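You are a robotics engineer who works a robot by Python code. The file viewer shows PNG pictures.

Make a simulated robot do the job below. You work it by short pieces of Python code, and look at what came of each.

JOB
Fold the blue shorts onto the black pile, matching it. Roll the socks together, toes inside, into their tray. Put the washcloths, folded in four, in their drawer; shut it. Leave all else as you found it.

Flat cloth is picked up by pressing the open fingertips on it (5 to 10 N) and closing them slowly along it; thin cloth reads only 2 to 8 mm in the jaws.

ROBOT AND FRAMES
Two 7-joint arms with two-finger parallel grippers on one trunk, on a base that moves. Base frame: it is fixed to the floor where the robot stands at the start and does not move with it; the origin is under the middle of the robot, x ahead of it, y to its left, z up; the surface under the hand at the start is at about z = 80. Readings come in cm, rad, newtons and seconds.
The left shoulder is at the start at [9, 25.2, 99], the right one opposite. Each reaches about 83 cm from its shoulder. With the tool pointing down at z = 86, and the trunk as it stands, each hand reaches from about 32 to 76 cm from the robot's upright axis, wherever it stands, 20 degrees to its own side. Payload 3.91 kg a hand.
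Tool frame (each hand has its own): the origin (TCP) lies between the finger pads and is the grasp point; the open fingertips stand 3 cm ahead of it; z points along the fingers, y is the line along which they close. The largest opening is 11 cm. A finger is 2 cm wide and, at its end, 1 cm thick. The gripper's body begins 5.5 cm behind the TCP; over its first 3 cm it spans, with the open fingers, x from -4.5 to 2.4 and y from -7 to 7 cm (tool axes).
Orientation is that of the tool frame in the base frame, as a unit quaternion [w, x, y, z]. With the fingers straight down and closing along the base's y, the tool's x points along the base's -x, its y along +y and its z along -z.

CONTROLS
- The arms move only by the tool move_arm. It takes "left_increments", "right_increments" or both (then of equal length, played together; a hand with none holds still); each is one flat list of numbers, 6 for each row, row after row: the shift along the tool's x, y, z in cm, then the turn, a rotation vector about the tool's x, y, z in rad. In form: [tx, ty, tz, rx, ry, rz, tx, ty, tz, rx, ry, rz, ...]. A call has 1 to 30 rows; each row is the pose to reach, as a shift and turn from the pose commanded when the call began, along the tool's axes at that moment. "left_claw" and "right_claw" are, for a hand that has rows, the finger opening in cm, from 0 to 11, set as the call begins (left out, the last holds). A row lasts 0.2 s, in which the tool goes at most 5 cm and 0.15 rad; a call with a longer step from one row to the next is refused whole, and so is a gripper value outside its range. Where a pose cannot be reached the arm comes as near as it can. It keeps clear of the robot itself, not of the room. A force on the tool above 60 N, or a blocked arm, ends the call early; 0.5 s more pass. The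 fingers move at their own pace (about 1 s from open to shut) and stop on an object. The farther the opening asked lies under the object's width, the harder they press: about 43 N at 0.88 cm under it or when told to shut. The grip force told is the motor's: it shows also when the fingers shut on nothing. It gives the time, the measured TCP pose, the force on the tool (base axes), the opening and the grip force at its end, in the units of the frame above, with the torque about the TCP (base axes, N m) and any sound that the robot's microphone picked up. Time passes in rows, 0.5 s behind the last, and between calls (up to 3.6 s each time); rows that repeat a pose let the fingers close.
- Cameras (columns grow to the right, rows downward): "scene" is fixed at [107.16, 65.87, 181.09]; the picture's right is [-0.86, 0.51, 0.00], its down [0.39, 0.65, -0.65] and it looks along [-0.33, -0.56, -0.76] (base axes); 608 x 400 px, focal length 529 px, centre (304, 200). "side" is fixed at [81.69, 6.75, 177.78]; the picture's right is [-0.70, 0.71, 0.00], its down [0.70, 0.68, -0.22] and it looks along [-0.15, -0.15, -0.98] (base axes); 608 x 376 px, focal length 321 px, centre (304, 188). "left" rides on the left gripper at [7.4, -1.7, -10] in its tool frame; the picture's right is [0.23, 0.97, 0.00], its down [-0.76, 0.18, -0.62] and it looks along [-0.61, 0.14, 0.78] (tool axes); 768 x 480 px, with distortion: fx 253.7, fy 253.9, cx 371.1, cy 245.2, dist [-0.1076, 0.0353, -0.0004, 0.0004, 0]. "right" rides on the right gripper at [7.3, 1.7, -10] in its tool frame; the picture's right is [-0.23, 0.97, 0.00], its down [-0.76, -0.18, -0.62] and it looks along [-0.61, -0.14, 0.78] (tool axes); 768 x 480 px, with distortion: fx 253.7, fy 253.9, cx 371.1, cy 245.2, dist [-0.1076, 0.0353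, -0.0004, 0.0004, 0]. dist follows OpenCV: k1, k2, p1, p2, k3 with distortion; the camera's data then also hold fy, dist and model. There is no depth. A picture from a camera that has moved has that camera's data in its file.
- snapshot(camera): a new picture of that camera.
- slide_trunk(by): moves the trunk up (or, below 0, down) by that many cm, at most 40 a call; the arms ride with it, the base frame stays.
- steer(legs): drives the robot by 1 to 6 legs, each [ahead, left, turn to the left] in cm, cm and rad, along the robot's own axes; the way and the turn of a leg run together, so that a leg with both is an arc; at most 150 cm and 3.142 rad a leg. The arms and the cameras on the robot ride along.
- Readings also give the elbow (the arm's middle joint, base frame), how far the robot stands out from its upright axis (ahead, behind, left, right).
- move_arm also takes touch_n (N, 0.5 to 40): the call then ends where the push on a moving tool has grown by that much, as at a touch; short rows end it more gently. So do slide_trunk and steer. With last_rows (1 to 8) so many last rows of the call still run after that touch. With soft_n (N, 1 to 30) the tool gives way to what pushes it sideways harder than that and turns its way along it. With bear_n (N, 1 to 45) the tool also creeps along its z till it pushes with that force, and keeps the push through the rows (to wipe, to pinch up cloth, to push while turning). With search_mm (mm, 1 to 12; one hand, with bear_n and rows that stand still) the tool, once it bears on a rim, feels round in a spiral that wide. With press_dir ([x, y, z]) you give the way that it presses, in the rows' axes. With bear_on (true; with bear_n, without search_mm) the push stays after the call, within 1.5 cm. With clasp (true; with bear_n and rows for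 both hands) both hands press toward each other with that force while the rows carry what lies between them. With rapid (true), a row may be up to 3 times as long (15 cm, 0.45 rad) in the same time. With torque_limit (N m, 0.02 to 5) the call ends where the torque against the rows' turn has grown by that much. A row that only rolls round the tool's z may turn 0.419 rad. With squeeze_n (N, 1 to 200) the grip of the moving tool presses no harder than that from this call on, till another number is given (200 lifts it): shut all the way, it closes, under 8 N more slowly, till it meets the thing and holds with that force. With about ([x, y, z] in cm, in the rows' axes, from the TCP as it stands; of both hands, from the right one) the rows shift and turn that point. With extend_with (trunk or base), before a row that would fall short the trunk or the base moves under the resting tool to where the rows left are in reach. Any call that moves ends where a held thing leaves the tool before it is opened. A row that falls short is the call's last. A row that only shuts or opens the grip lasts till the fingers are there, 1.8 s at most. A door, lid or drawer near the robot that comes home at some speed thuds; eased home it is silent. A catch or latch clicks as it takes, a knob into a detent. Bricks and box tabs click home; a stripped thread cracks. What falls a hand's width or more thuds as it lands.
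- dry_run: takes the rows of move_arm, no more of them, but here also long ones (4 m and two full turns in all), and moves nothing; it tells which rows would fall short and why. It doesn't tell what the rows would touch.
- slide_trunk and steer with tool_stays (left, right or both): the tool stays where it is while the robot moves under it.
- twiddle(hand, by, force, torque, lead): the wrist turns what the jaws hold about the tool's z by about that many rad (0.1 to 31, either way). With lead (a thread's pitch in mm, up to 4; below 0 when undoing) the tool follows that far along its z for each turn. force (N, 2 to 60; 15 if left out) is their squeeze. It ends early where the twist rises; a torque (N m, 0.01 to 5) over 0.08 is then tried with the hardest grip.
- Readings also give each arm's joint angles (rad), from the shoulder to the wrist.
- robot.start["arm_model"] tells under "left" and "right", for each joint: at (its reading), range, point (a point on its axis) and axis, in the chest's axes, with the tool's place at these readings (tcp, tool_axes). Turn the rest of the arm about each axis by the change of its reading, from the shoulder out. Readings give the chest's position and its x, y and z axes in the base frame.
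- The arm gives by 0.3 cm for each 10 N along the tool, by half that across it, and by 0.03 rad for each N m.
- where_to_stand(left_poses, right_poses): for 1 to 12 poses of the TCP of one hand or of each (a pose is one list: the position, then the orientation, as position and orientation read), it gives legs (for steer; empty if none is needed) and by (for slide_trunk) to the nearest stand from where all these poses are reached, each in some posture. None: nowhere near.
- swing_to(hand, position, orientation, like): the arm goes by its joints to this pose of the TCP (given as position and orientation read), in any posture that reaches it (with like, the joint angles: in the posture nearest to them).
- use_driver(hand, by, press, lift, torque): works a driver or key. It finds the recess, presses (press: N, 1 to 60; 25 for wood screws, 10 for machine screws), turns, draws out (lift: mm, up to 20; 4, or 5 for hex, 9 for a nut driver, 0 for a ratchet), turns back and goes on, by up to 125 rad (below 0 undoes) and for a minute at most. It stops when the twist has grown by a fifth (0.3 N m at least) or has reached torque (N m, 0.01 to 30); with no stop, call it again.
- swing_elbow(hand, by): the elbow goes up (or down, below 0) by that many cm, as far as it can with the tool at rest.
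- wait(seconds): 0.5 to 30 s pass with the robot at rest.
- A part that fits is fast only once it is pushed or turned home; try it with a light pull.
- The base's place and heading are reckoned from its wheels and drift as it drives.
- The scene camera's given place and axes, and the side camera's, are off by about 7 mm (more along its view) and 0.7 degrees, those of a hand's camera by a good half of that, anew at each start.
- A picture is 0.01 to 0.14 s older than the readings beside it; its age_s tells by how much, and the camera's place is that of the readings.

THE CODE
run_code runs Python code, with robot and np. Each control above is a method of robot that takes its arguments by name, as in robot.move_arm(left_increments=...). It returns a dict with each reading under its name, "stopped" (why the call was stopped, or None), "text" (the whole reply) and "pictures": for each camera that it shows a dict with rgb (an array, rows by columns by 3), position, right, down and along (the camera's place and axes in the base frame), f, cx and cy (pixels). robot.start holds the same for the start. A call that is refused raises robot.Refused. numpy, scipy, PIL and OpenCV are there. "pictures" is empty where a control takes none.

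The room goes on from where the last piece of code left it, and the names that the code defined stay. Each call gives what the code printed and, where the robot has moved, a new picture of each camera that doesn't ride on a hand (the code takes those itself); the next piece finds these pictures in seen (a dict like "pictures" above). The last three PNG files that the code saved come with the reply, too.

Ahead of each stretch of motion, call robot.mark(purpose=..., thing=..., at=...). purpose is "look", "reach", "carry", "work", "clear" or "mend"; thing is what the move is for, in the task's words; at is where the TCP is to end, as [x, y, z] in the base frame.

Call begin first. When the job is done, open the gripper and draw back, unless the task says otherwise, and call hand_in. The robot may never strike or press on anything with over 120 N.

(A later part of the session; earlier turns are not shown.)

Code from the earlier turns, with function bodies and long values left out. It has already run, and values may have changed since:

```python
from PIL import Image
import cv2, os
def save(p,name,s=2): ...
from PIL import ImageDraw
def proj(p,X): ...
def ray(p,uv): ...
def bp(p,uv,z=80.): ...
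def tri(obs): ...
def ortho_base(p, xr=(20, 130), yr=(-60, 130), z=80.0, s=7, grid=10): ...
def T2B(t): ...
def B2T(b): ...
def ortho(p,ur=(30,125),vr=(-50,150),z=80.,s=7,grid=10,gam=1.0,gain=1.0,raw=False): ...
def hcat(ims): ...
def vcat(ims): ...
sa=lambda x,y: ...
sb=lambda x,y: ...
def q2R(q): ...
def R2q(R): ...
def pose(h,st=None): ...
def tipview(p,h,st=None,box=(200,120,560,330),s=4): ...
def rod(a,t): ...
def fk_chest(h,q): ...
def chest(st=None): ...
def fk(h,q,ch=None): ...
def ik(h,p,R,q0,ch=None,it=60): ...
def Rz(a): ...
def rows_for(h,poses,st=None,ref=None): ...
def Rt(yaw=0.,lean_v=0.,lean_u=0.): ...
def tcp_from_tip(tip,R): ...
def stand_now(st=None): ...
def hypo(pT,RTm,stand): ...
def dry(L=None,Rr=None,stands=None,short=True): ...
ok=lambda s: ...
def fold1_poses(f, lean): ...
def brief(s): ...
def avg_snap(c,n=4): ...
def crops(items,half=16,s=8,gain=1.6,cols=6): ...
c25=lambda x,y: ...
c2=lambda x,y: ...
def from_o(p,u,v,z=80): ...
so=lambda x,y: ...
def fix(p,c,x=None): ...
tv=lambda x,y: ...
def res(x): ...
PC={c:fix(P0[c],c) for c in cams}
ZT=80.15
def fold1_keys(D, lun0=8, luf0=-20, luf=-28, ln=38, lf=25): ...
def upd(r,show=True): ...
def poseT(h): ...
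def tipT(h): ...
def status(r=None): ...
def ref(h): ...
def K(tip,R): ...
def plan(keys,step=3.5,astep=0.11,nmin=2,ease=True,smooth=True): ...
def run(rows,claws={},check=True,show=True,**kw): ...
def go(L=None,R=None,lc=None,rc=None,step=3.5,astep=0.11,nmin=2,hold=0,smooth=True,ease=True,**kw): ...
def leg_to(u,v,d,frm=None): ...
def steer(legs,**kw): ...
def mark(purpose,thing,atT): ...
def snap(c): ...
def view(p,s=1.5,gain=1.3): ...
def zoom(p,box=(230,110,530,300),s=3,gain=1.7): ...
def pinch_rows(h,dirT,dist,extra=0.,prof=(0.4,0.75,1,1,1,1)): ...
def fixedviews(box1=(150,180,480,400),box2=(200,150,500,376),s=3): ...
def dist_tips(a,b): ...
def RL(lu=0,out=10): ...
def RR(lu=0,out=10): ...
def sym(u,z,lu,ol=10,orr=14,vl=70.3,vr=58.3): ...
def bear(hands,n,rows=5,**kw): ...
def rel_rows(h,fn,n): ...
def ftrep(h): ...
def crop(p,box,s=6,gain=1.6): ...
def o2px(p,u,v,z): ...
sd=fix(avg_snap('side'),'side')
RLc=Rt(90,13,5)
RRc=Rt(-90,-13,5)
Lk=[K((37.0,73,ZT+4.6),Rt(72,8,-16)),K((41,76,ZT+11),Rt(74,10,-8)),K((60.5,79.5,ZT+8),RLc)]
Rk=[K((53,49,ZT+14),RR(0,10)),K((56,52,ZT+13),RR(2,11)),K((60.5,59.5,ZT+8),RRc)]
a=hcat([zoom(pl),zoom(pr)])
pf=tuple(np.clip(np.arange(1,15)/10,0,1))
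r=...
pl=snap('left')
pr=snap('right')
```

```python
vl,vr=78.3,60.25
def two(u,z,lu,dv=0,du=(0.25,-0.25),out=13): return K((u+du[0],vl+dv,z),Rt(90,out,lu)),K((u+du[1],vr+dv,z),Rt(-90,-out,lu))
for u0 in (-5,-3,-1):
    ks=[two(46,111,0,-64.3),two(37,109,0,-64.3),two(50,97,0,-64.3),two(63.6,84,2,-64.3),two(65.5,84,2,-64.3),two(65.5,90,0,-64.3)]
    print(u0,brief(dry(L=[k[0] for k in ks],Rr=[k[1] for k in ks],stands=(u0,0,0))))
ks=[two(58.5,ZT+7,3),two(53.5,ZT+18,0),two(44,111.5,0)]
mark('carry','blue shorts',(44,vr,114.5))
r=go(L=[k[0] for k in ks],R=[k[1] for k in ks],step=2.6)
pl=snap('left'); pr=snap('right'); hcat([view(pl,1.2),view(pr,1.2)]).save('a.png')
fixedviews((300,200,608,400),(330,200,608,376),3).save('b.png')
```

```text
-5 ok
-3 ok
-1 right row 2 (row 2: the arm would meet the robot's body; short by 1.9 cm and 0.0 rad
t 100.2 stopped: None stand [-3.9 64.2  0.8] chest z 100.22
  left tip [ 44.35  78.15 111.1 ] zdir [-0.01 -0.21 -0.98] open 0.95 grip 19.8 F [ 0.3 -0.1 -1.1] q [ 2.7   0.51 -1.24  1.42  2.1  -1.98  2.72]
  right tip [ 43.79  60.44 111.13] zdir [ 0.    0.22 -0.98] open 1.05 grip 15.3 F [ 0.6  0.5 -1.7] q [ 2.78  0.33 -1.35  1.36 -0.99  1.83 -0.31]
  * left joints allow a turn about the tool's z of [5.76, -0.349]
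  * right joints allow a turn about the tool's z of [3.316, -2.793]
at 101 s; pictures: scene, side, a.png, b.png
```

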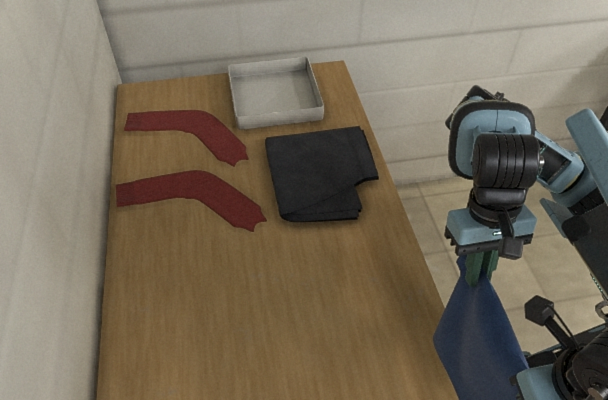

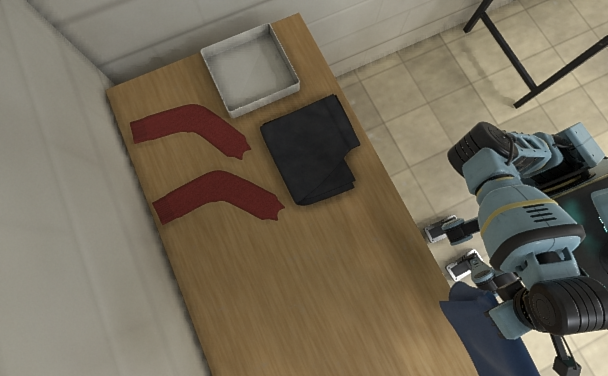

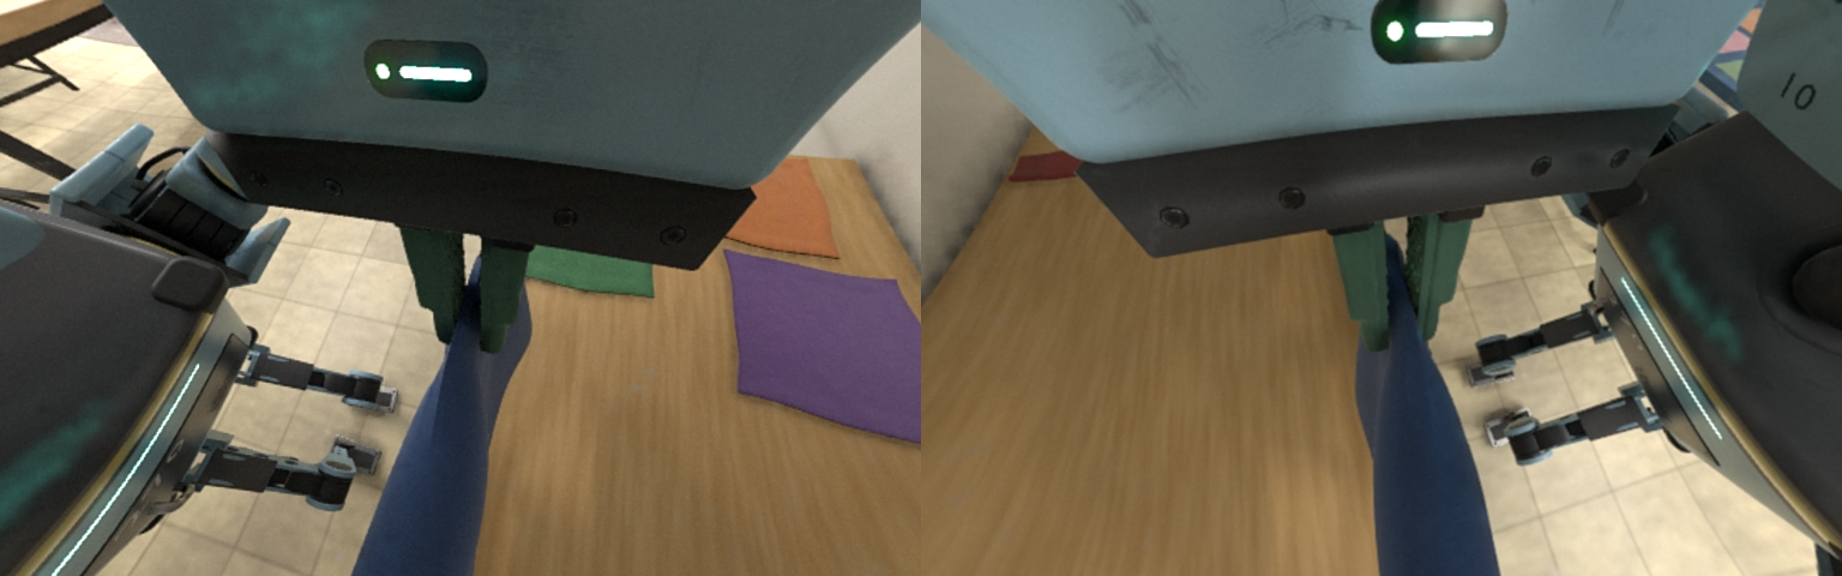

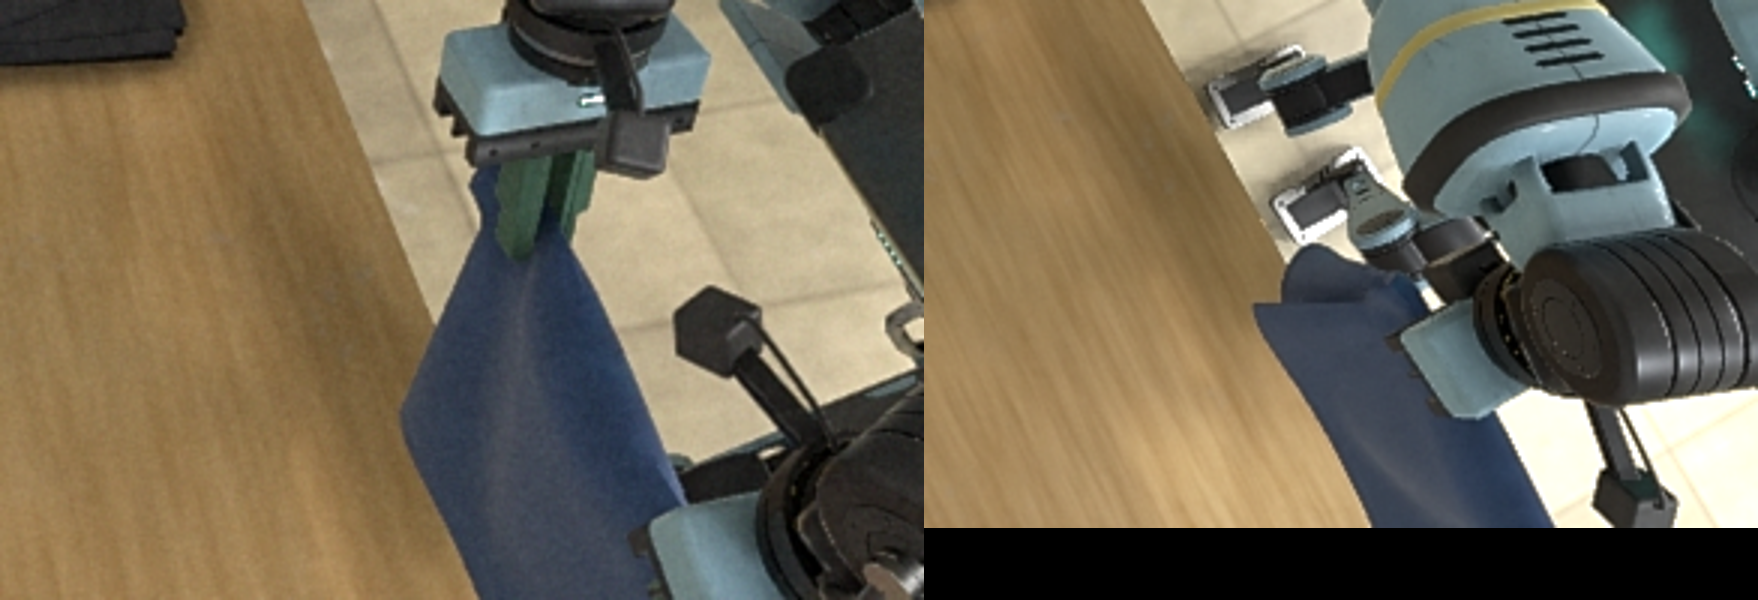

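```python
u0,v0,d0=stand_now()
mark('carry','blue shorts',(44,vr-64.3,114.5))
r=steer([leg_to(-3.6,v0-64.3,0.8)])
pl=snap('left'); pr=snap('right'); hcat([view(pl,1.2),view(pr,1.2)]).save('a.png')
sc=fix(avg_snap('scene'),'scene'); sd=fix(avg_snap('side'),'side')
hcat([crop(sc,(240,20,480,240),3.6),crop(sd,(220,40,460,260),3.6)]).save('b.png')
hcat([ortho(p,ur=(35,95),vr=(-30,30),z=83.0,s=15,grid=5,gain=1.8) for p in (pl,pr)]).save('c.png')
```

```text
t 107.2 stopped: None stand [-3.6 -0.6  1.5] chest z 100.23
  left tip [ 44.82  14.15 111.12] zdir [-0.01 -0.21 -0.98] open 0.95 grip 19.9 F [-0.  -0.2 -1.2] q [ 2.7   0.51 -1.24  1.41  2.09 -1.98  2.72]
  right tip [ 44.42  -3.63 111.09] zdir [-0.    0.22 -0.98] open 1.05 grip 14.7 F [-0.   0.3 -1.4] q [ 2.78  0.33 -1.35  1.36 -0.99  1.83 -0.31]
at 109 s; pictures: scene, side, a.png, b.png, c.png
```

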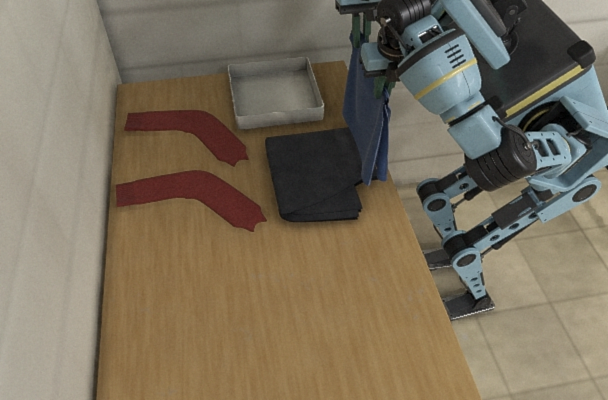

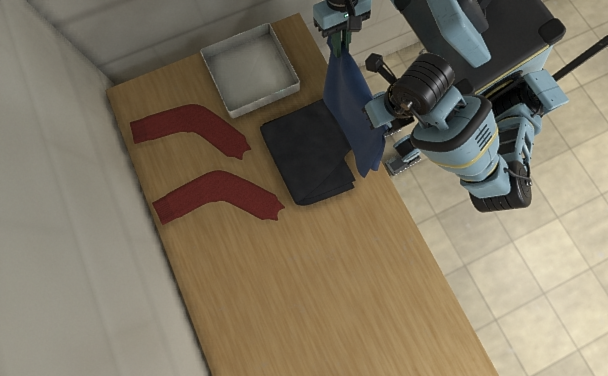

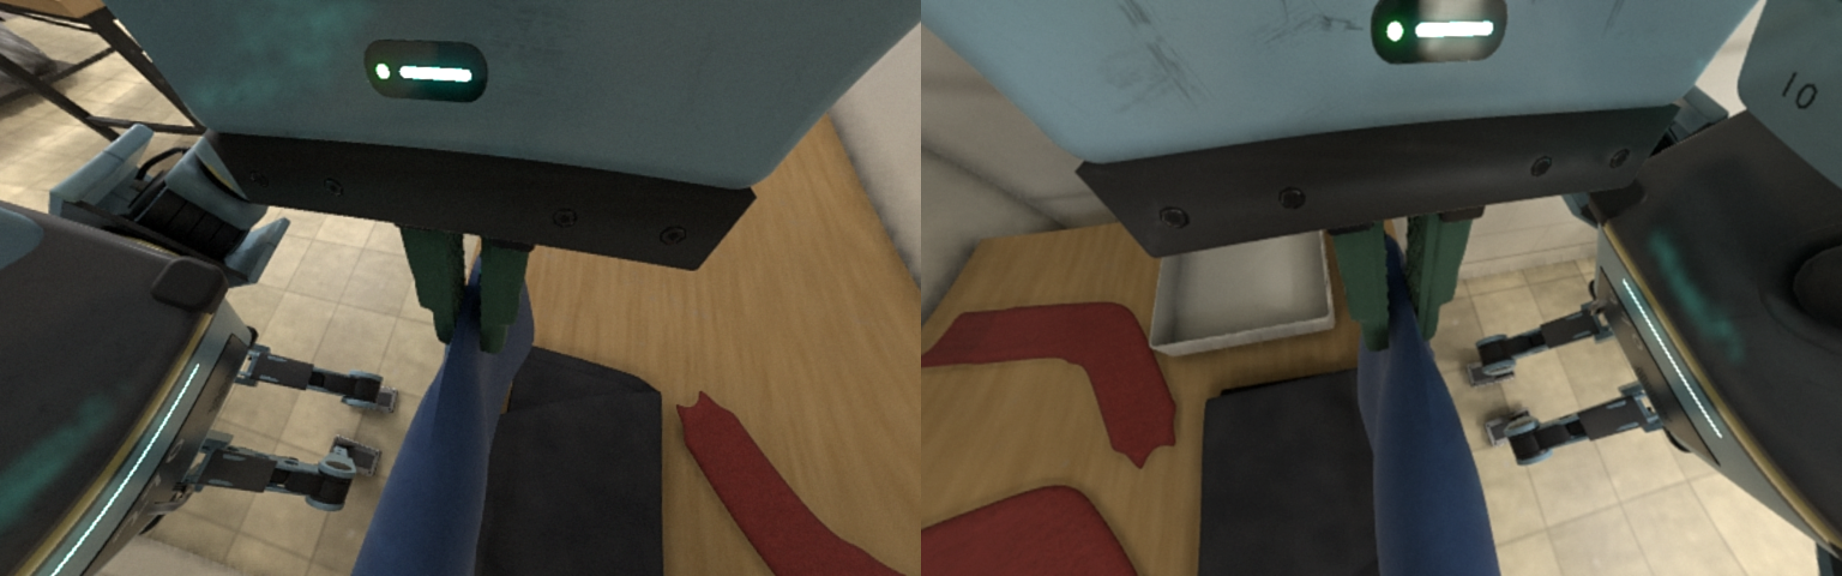

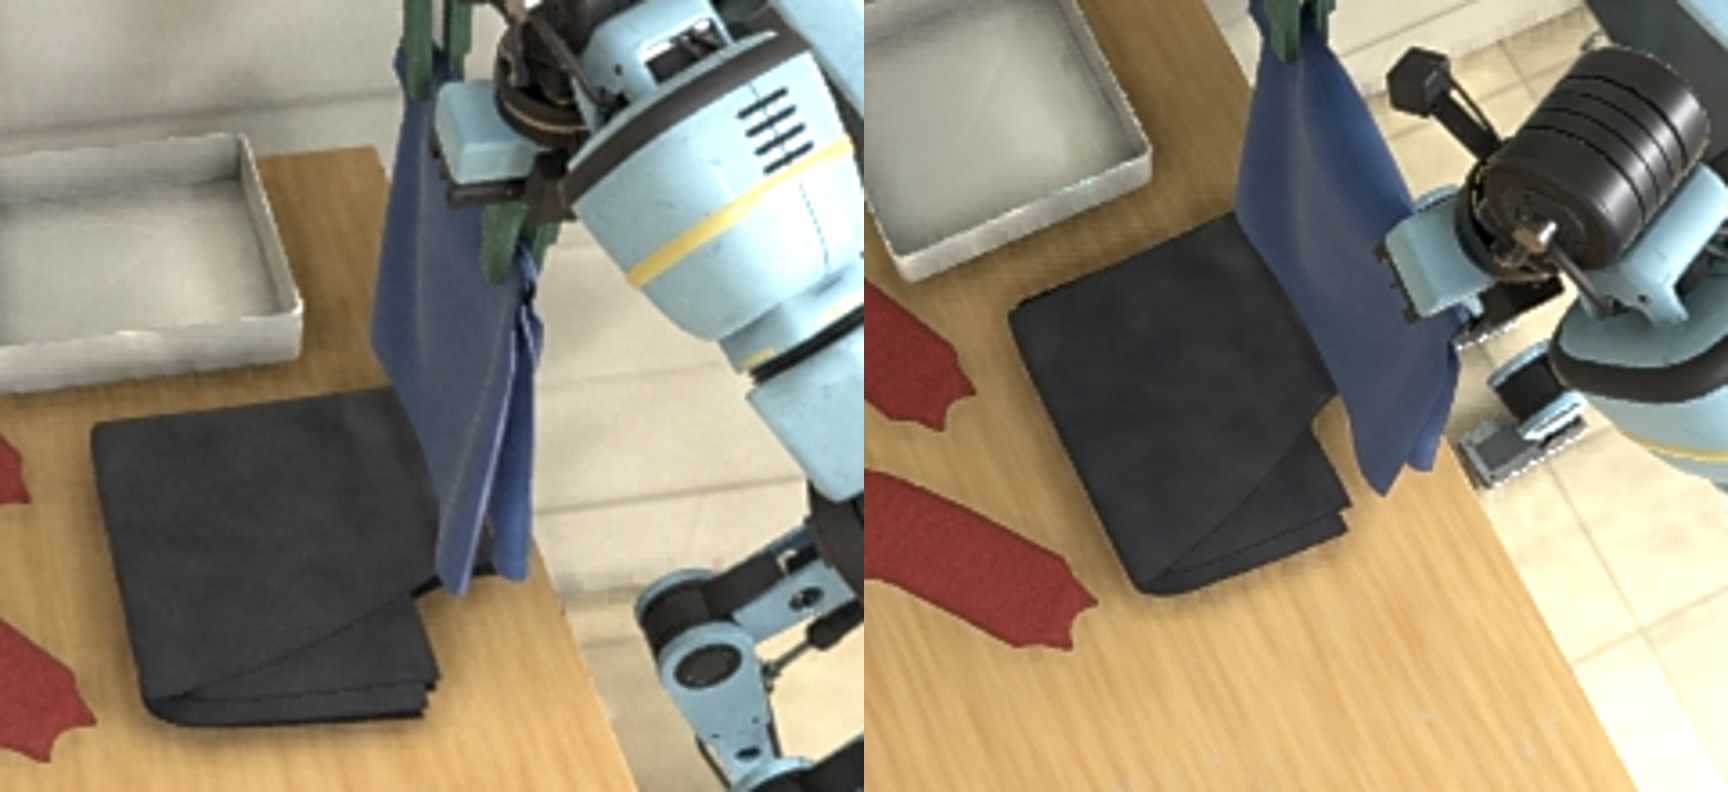

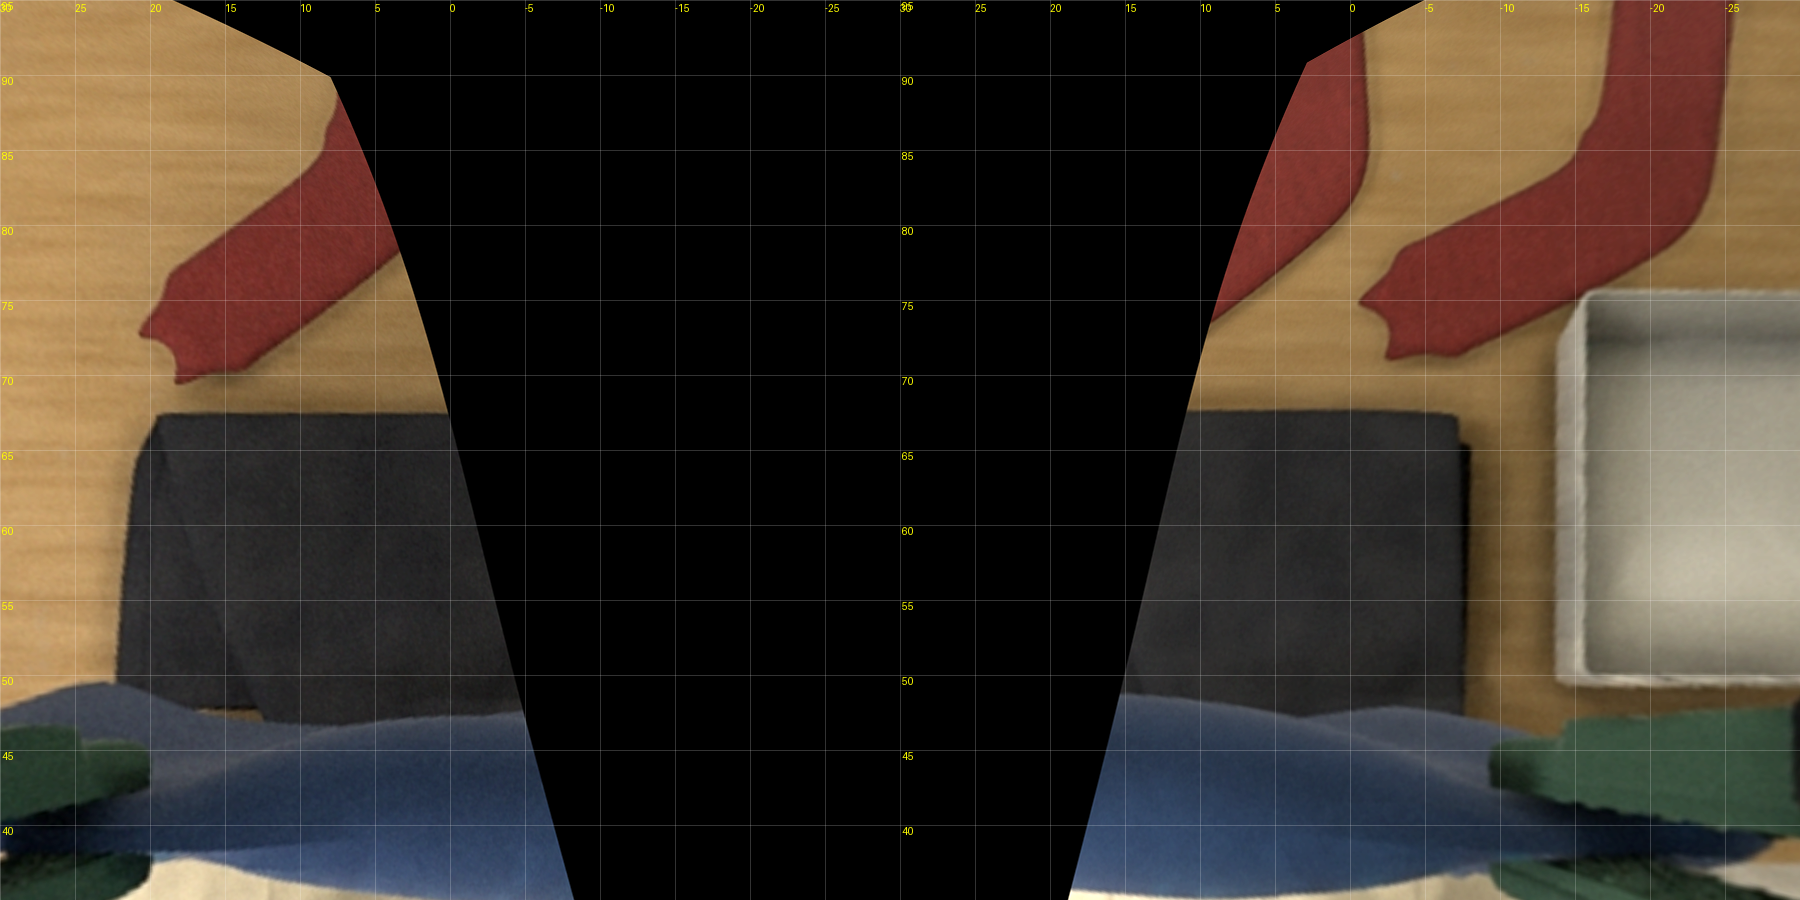

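```python
vl,vr=14.65,-3.15
ks=[two(u,z,lu,0,(0,0)) for u,z,lu in [(39.5,110,0),(37.8,106.5,0),(40.5,102.5,0),(46,98.3,0),(54.5,92.5,1),(61,87.3,2),(63.6,84.6,2)]]
mark('carry','blue shorts',(63.6,vr,87.5))
r=go(L=[k[0] for k in ks],R=[k[1] for k in ks],step=2.2)
pl=snap('left'); pr=snap('right'); hcat([view(pl,1.2),view(pr,1.2)]).save('a.png')
hcat([ortho(p,ur=(33,75),vr=(-14,28),z=84.0,s=20,grid=2,gain=1.8) for p in (pl,pr)]).save('c.png')
```

```text
t 113.4 stopped: None stand [-3.6 -0.6  1.5] chest z 100.31
  left tip [63.48 14.82 84.81] zdir [-0.04 -0.23 -0.97] open 0.99 grip 21.0 F [-2.2 -0.6  2.2] q [ 2.29  0.32 -1.5   0.92  1.78 -1.61  2.15]
  right tip [63.39 -2.99 84.79] zdir [-0.03  0.22 -0.97] open 1.09 grip 16.4 F [-2.7  0.4  4. ] q [ 2.32  0.14 -1.56  0.84 -1.32  1.54 -0.84]
  * left joints allow a turn about the tool's z of [5.061, -0.873]
  * right joints allow a turn about the tool's z of [3.84, -2.094]
at 114 s; pictures: scene, side, a.png, c.png
```

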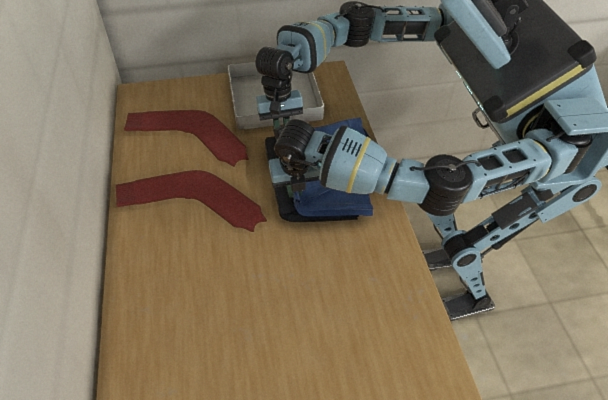

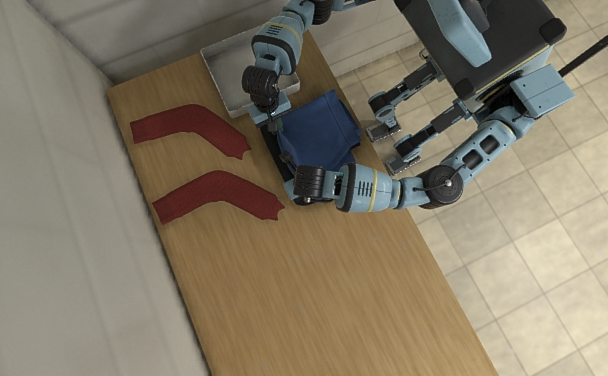

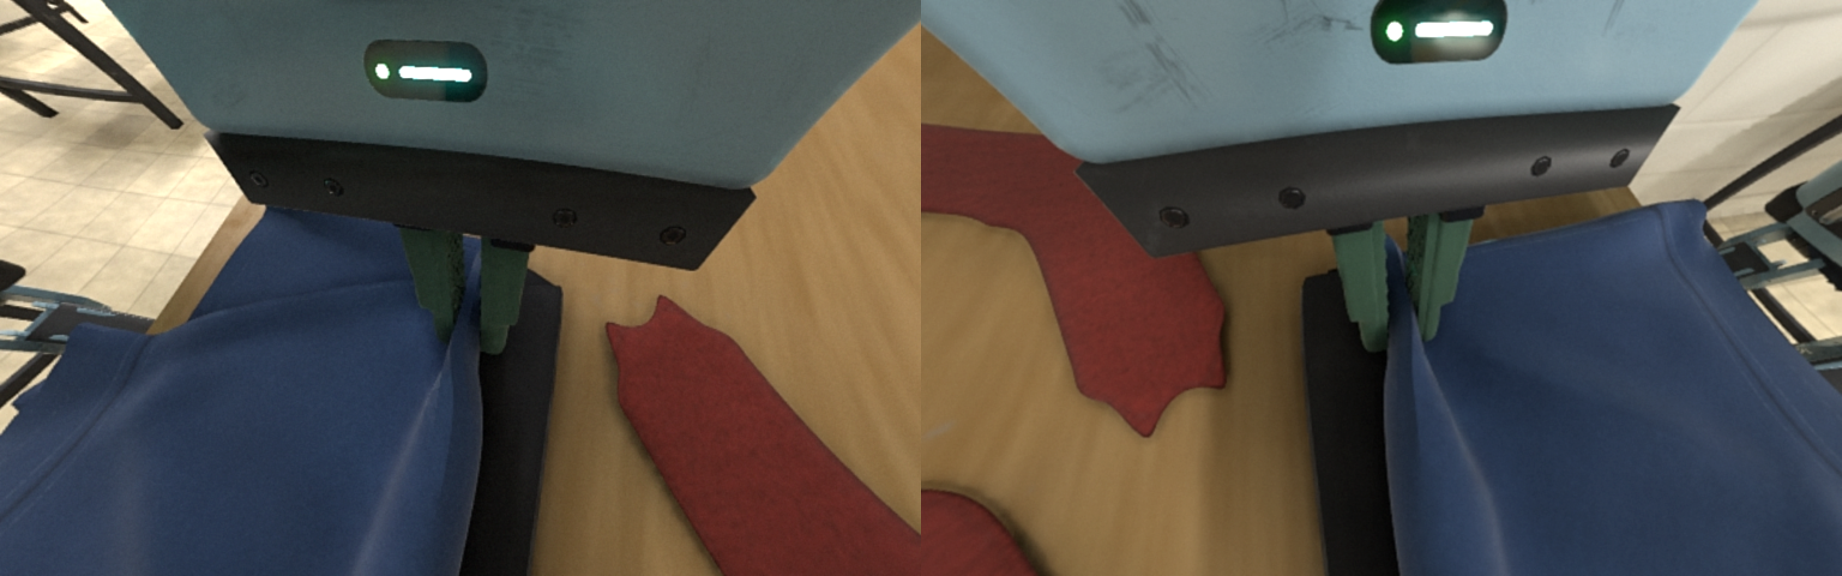

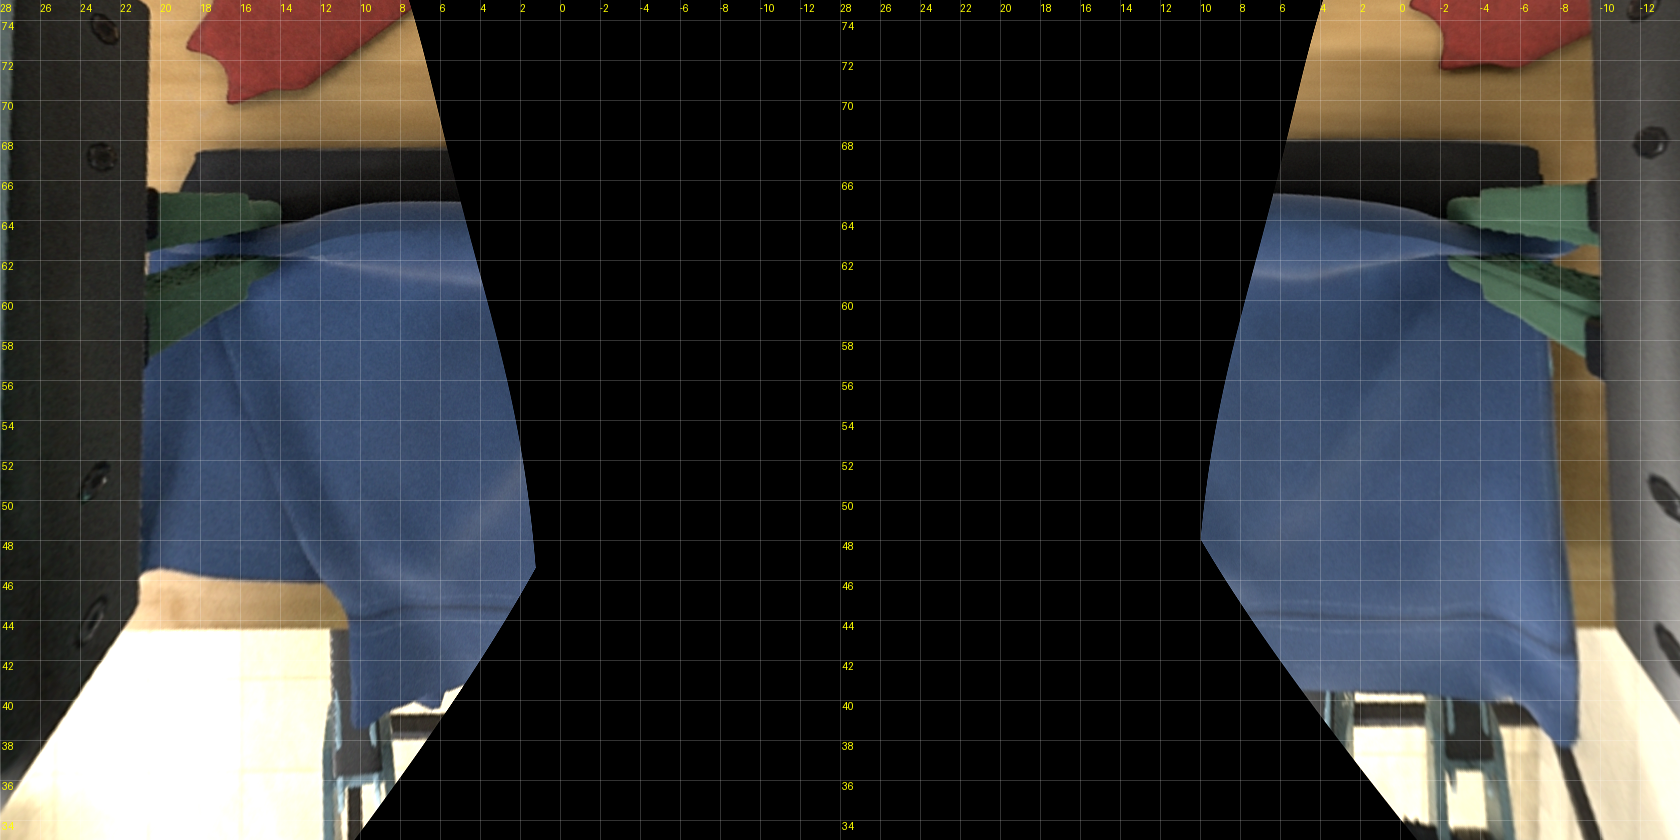

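```python
def pile_cmp(z=83.6,ur=(33,75),vr=(-14,28),s=20):
    sc=fix(avg_snap('scene'),'scene'); sd=fix(avg_snap('side'),'side'); outs=[]
    for p,p0 in ((sd,PC['side']),(sc,PC['scene'])):
        m0=ortho(p0,ur,vr,z=z-.4,s=s,raw=True).astype(int); mask=((m0.max(2)<75)&(m0[...,0]-m0[...,2]<18)).astype(np.uint8)
        mask=cv2.morphologyEx(mask,cv2.MORPH_OPEN,np.ones((9,9))); cs,_=cv2.findContours(mask,cv2.RETR_EXTERNAL,cv2.CHAIN_APPROX_NONE); c=max(cs,key=cv2.contourArea)
        I=np.array(ortho(p,ur,vr,z=z+.4,s=s,grid=2,gain=1.5)); cv2.drawContours(I,[c],-1,(255,255,0),1); outs.append(Image.fromarray(I))
    return hcat(outs)
pile_cmp().save('a.png')
```

```text
at 114 s; pictures: a.png
```

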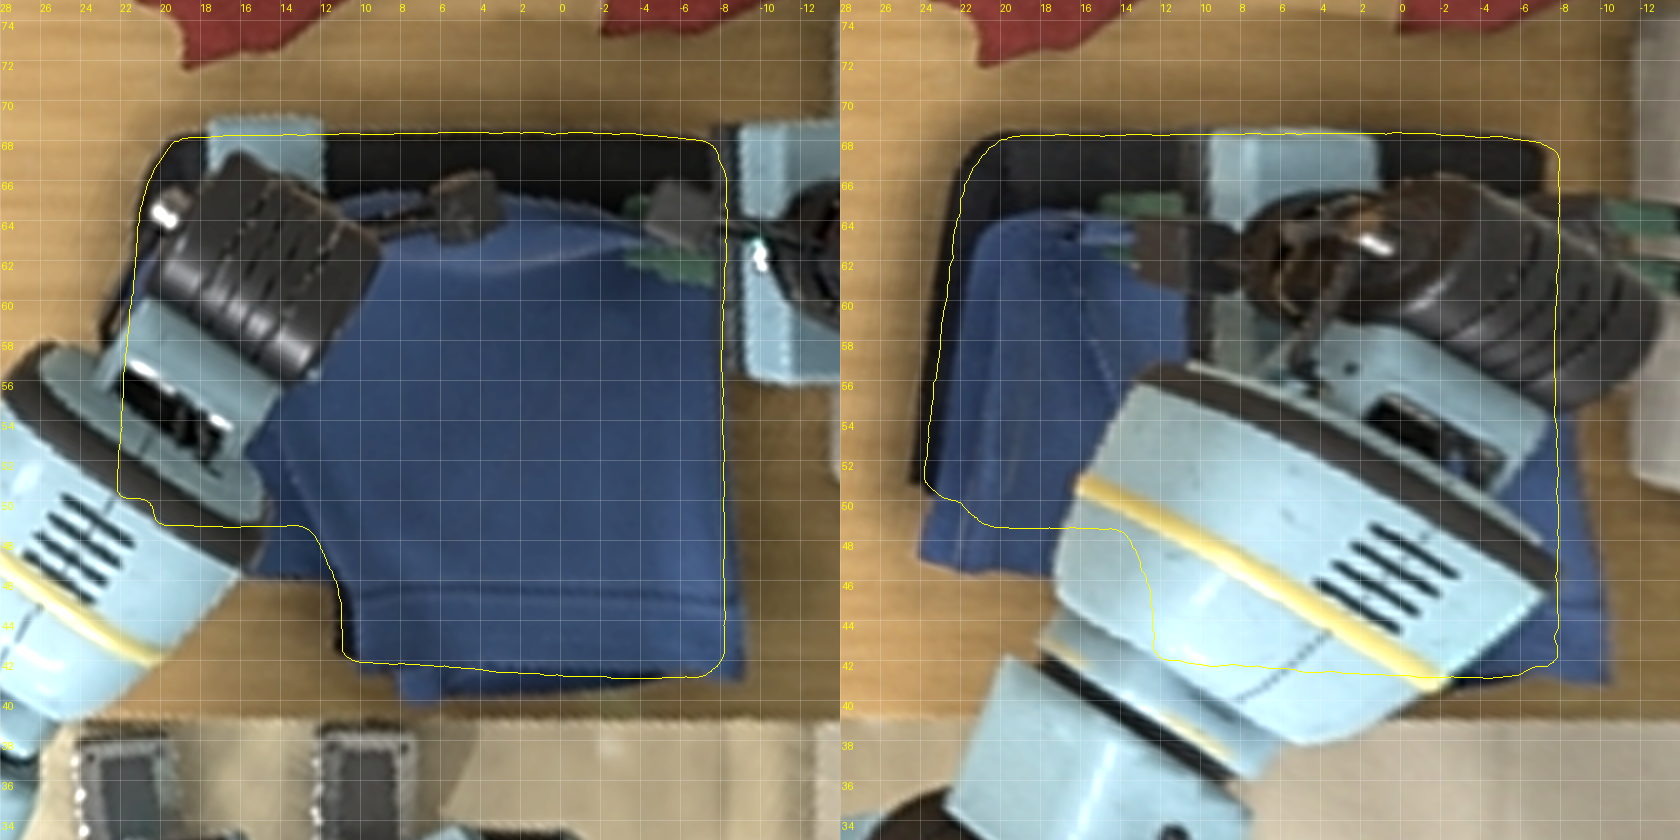

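```python
vl,vr=15.1,-2.7
ks=[two(u,z,lu,0,(0,0)) for u,z,lu in [(63.9,85.7,1),(65.0,85.5,0)]]
mark('carry','blue shorts',(65,vr,88.5))
r=go(L=[k[0] for k in ks],R=[k[1] for k in ks],step=0.7,show=False)
mark('clear','blue shorts',(66,vr-2,100))
k=two(67.2,85.9,-2,0,(0,0)); r=go(L=[k[0]],R=[k[1]],lc=5.5,rc=5.5,step=1.3,hold=1,show=False)
ks=[two(67.2,90,-5,0,(0,0)),(K((64,19,100),Rt(80,10,-3)),K((64,-8,100),Rt(-80,-10,-3)))]
r=go(L=[k[0] for k in ks],R=[k[1] for k in ks],step=3.5)
pl=snap('left'); pr=snap('right'); hcat([view(pl,1.2),view(pr,1.2)]).save('a.png')
hcat([ortho(p,ur=(33,75),vr=(-14,28),z=84.3,s=20,grid=2,gain=1.8) for p in (pl,pr)]).save('c.png')
```

```text
t 118.5 stopped: None stand [-3.6 -0.6  1.5] chest z 100.32
  left tip [64.01 19.18 99.97] zdir [ 0.06 -0.17 -0.98] open 5.53 grip 0.1 F [ 0.  -0.1  0. ] q [ 2.54  0.28 -1.46  0.7   1.77 -1.82  1.87]
  right tip [ 63.97  -7.85 100.1 ] zdir [ 0.05  0.17 -0.98] open 5.47 grip 0.1 F [ 0.   0.9 -0.5] q [ 2.56  0.13 -1.5   0.68 -1.31  1.77 -1.1 ]
  * left joints allow a turn about the tool's z of [4.887, -1.047]
  * right joints allow a turn about the tool's z of [4.189, -1.92]
at 118 s; pictures: scene, side, a.png, c.png
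```

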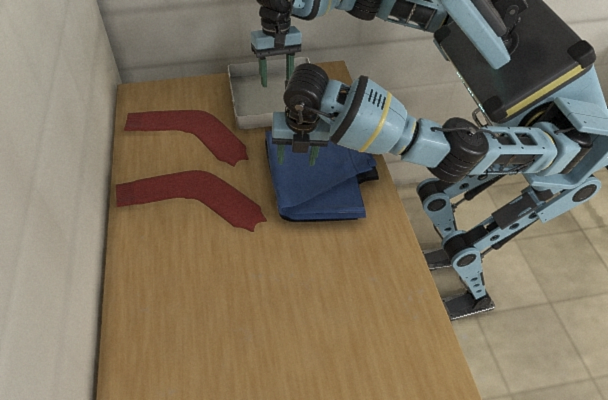

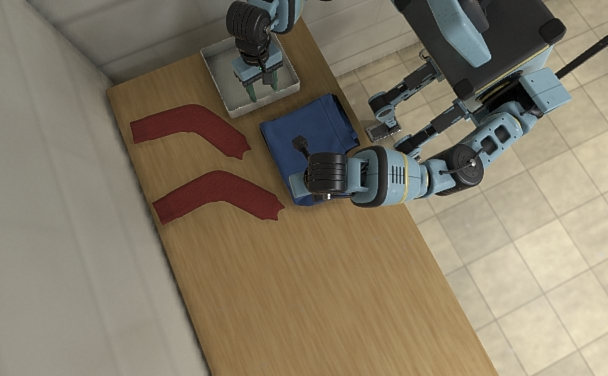

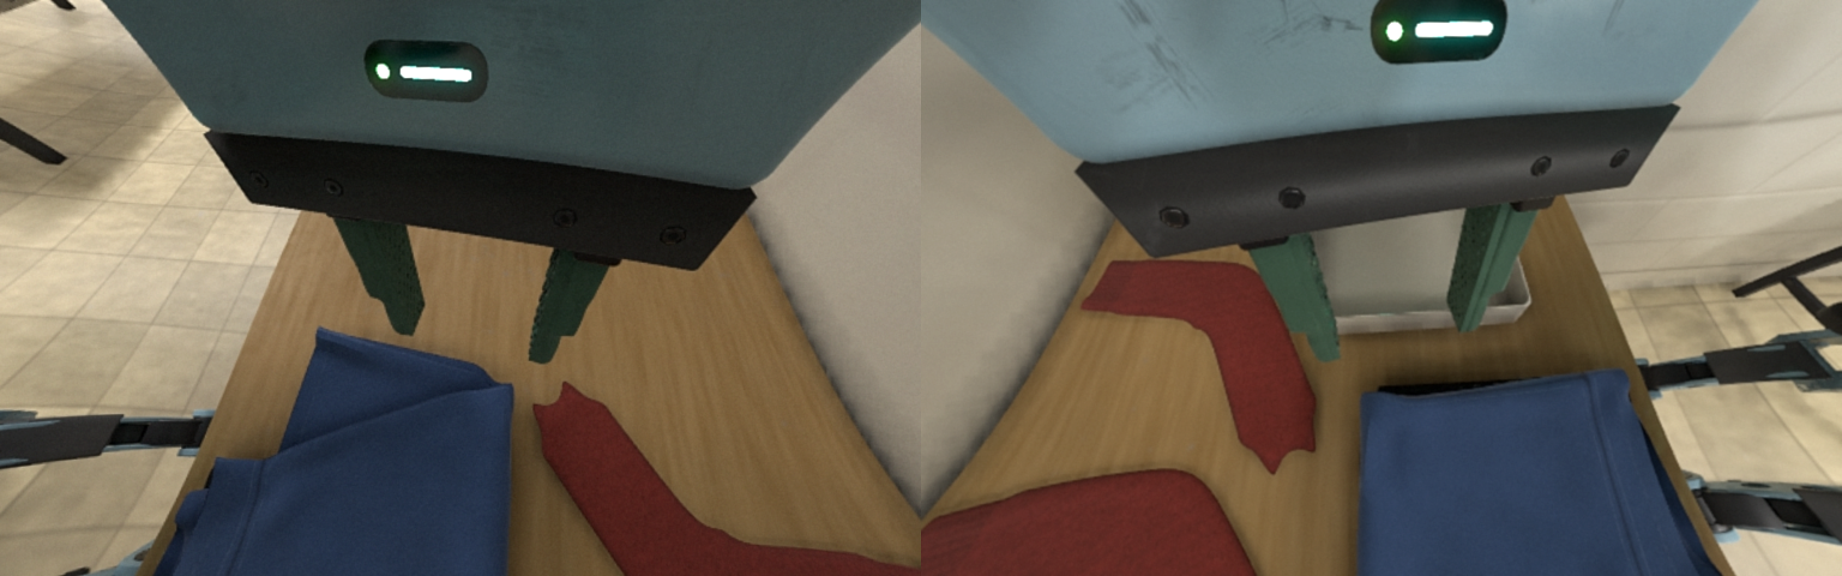

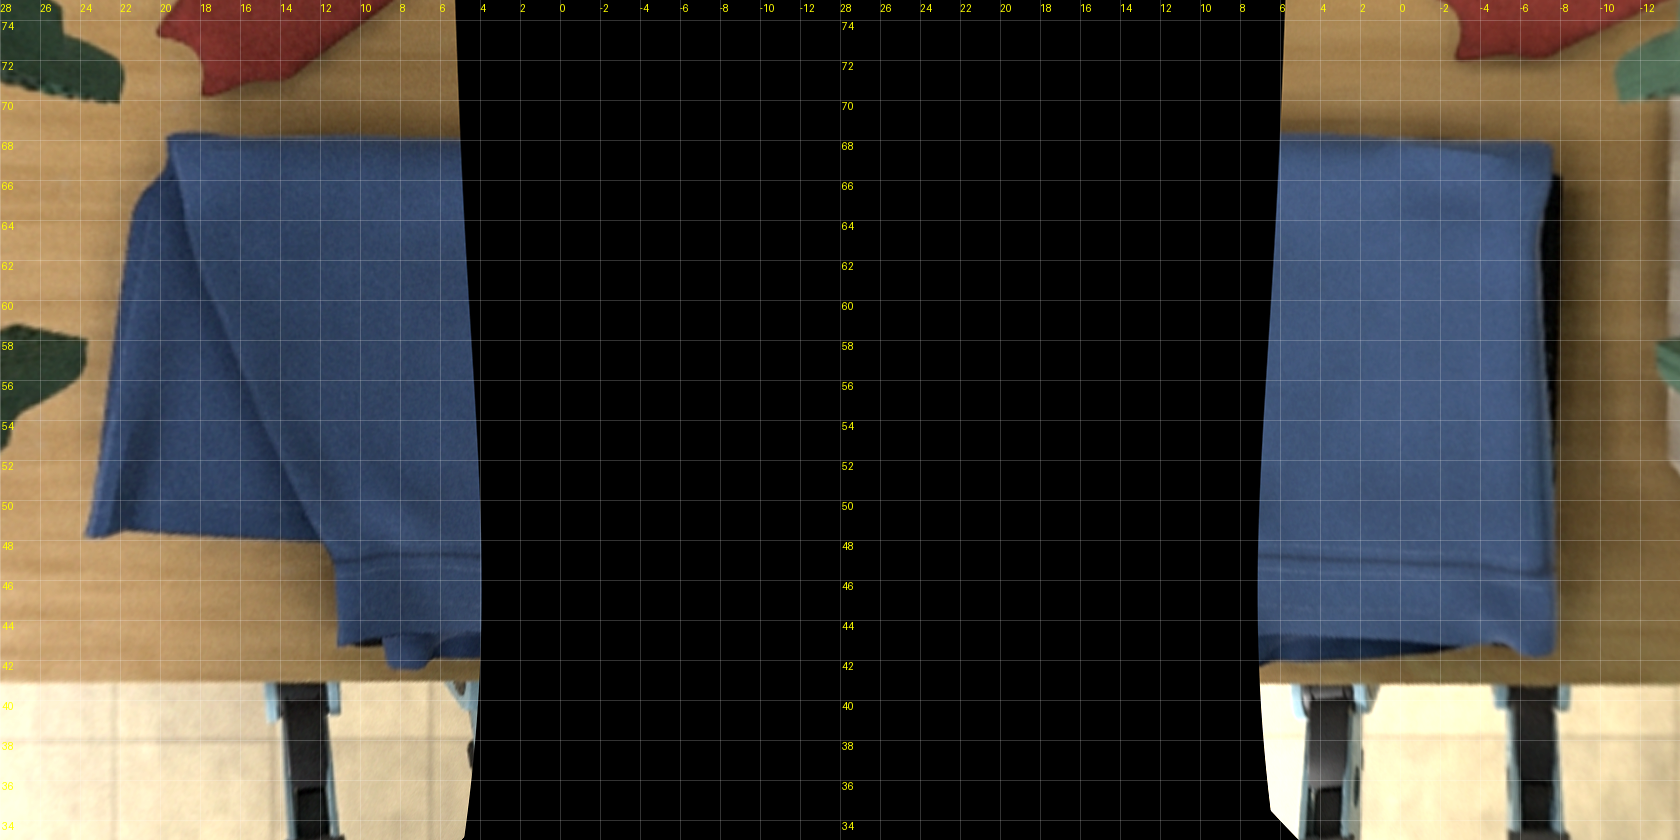

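```python
def redmask(im):
    im=im.astype(int); return ((im[...,0]>1.75*im[...,1])&(im[...,0]>45)).astype(np.uint8)
def outlines(p,maskf,ur,vr,z,s=10,minA=40):
    m=maskf(ortho(p,ur,vr,z=z,s=s,raw=True)); m=cv2.morphologyEx(m,cv2.MORPH_OPEN,np.ones((3,3)))
    cs,_=cv2.findContours(m,cv2.RETR_EXTERNAL,cv2.CHAIN_APPROX_NONE); out=[]
    for c in cs:
        if cv2.contourArea(c)/s/s<minA: continue
        c=c[:,0,:].astype(float); out.append(np.c_[ur[1]-c[:,1]/s,vr[1]-c[:,0]/s])
    return out
sd=fix(avg_snap('side',6),'side'); sc=fix(avg_snap('scene',6),'scene')
os_=sorted(outlines(sd,redmask,(65,112),(-35,28),ZT+.3),key=lambda c:-c[:,1].mean()); oA,oB=os_
from scipy.spatial import cKDTree
def icp(src,dst,th=0.,it=60):
    t=dst.mean(0)-src.mean(0); c=src.mean(0); tree=cKDTree(dst); R=np.array([[np.cos(th),-np.sin(th)],[np.sin(th),np.cos(th)]]); t=dst.mean(0)-R@c
    for _ in range(it):
        d,i=tree.query(src@R.T+t); q=dst[i]; H=(src-c).T@(q-q.mean(0)); U_,_,V_=np.linalg.svd(H); R=V_.T@U_.T; t=q.mean(0)-R@c
    return R,t,d.mean()
RBA,tBA,e=icp(oB,oA,0.15); print(np.degrees(np.arctan2(RBA[1,0],RBA[0,0])),tBA,e)
I=ortho(sd,(65,112),(-35,28),ZT+.3,s=24,grid=2,gain=1.5); D=ImageDraw.Draw(I)
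for q in oB@RBA.T+tBA: D.point(((28-q[1])*24,(112-q[0])*24),fill=(0,255,255))
I.save('a.png'); pile_cmp().save('b.png')
pr=fix(avg_snap('right'),'right'); hcat([zoom(pr,(350,60,660,290),3,1.8),zoom(pr,(400,0,768,120),2.5,1.8)]).save('c.png')
```

```text
11.001775337570637 [-1.02823021  7.52557521] 0.06035976193690593
at 118 s; pictures: a.png, b.png, c.png
```

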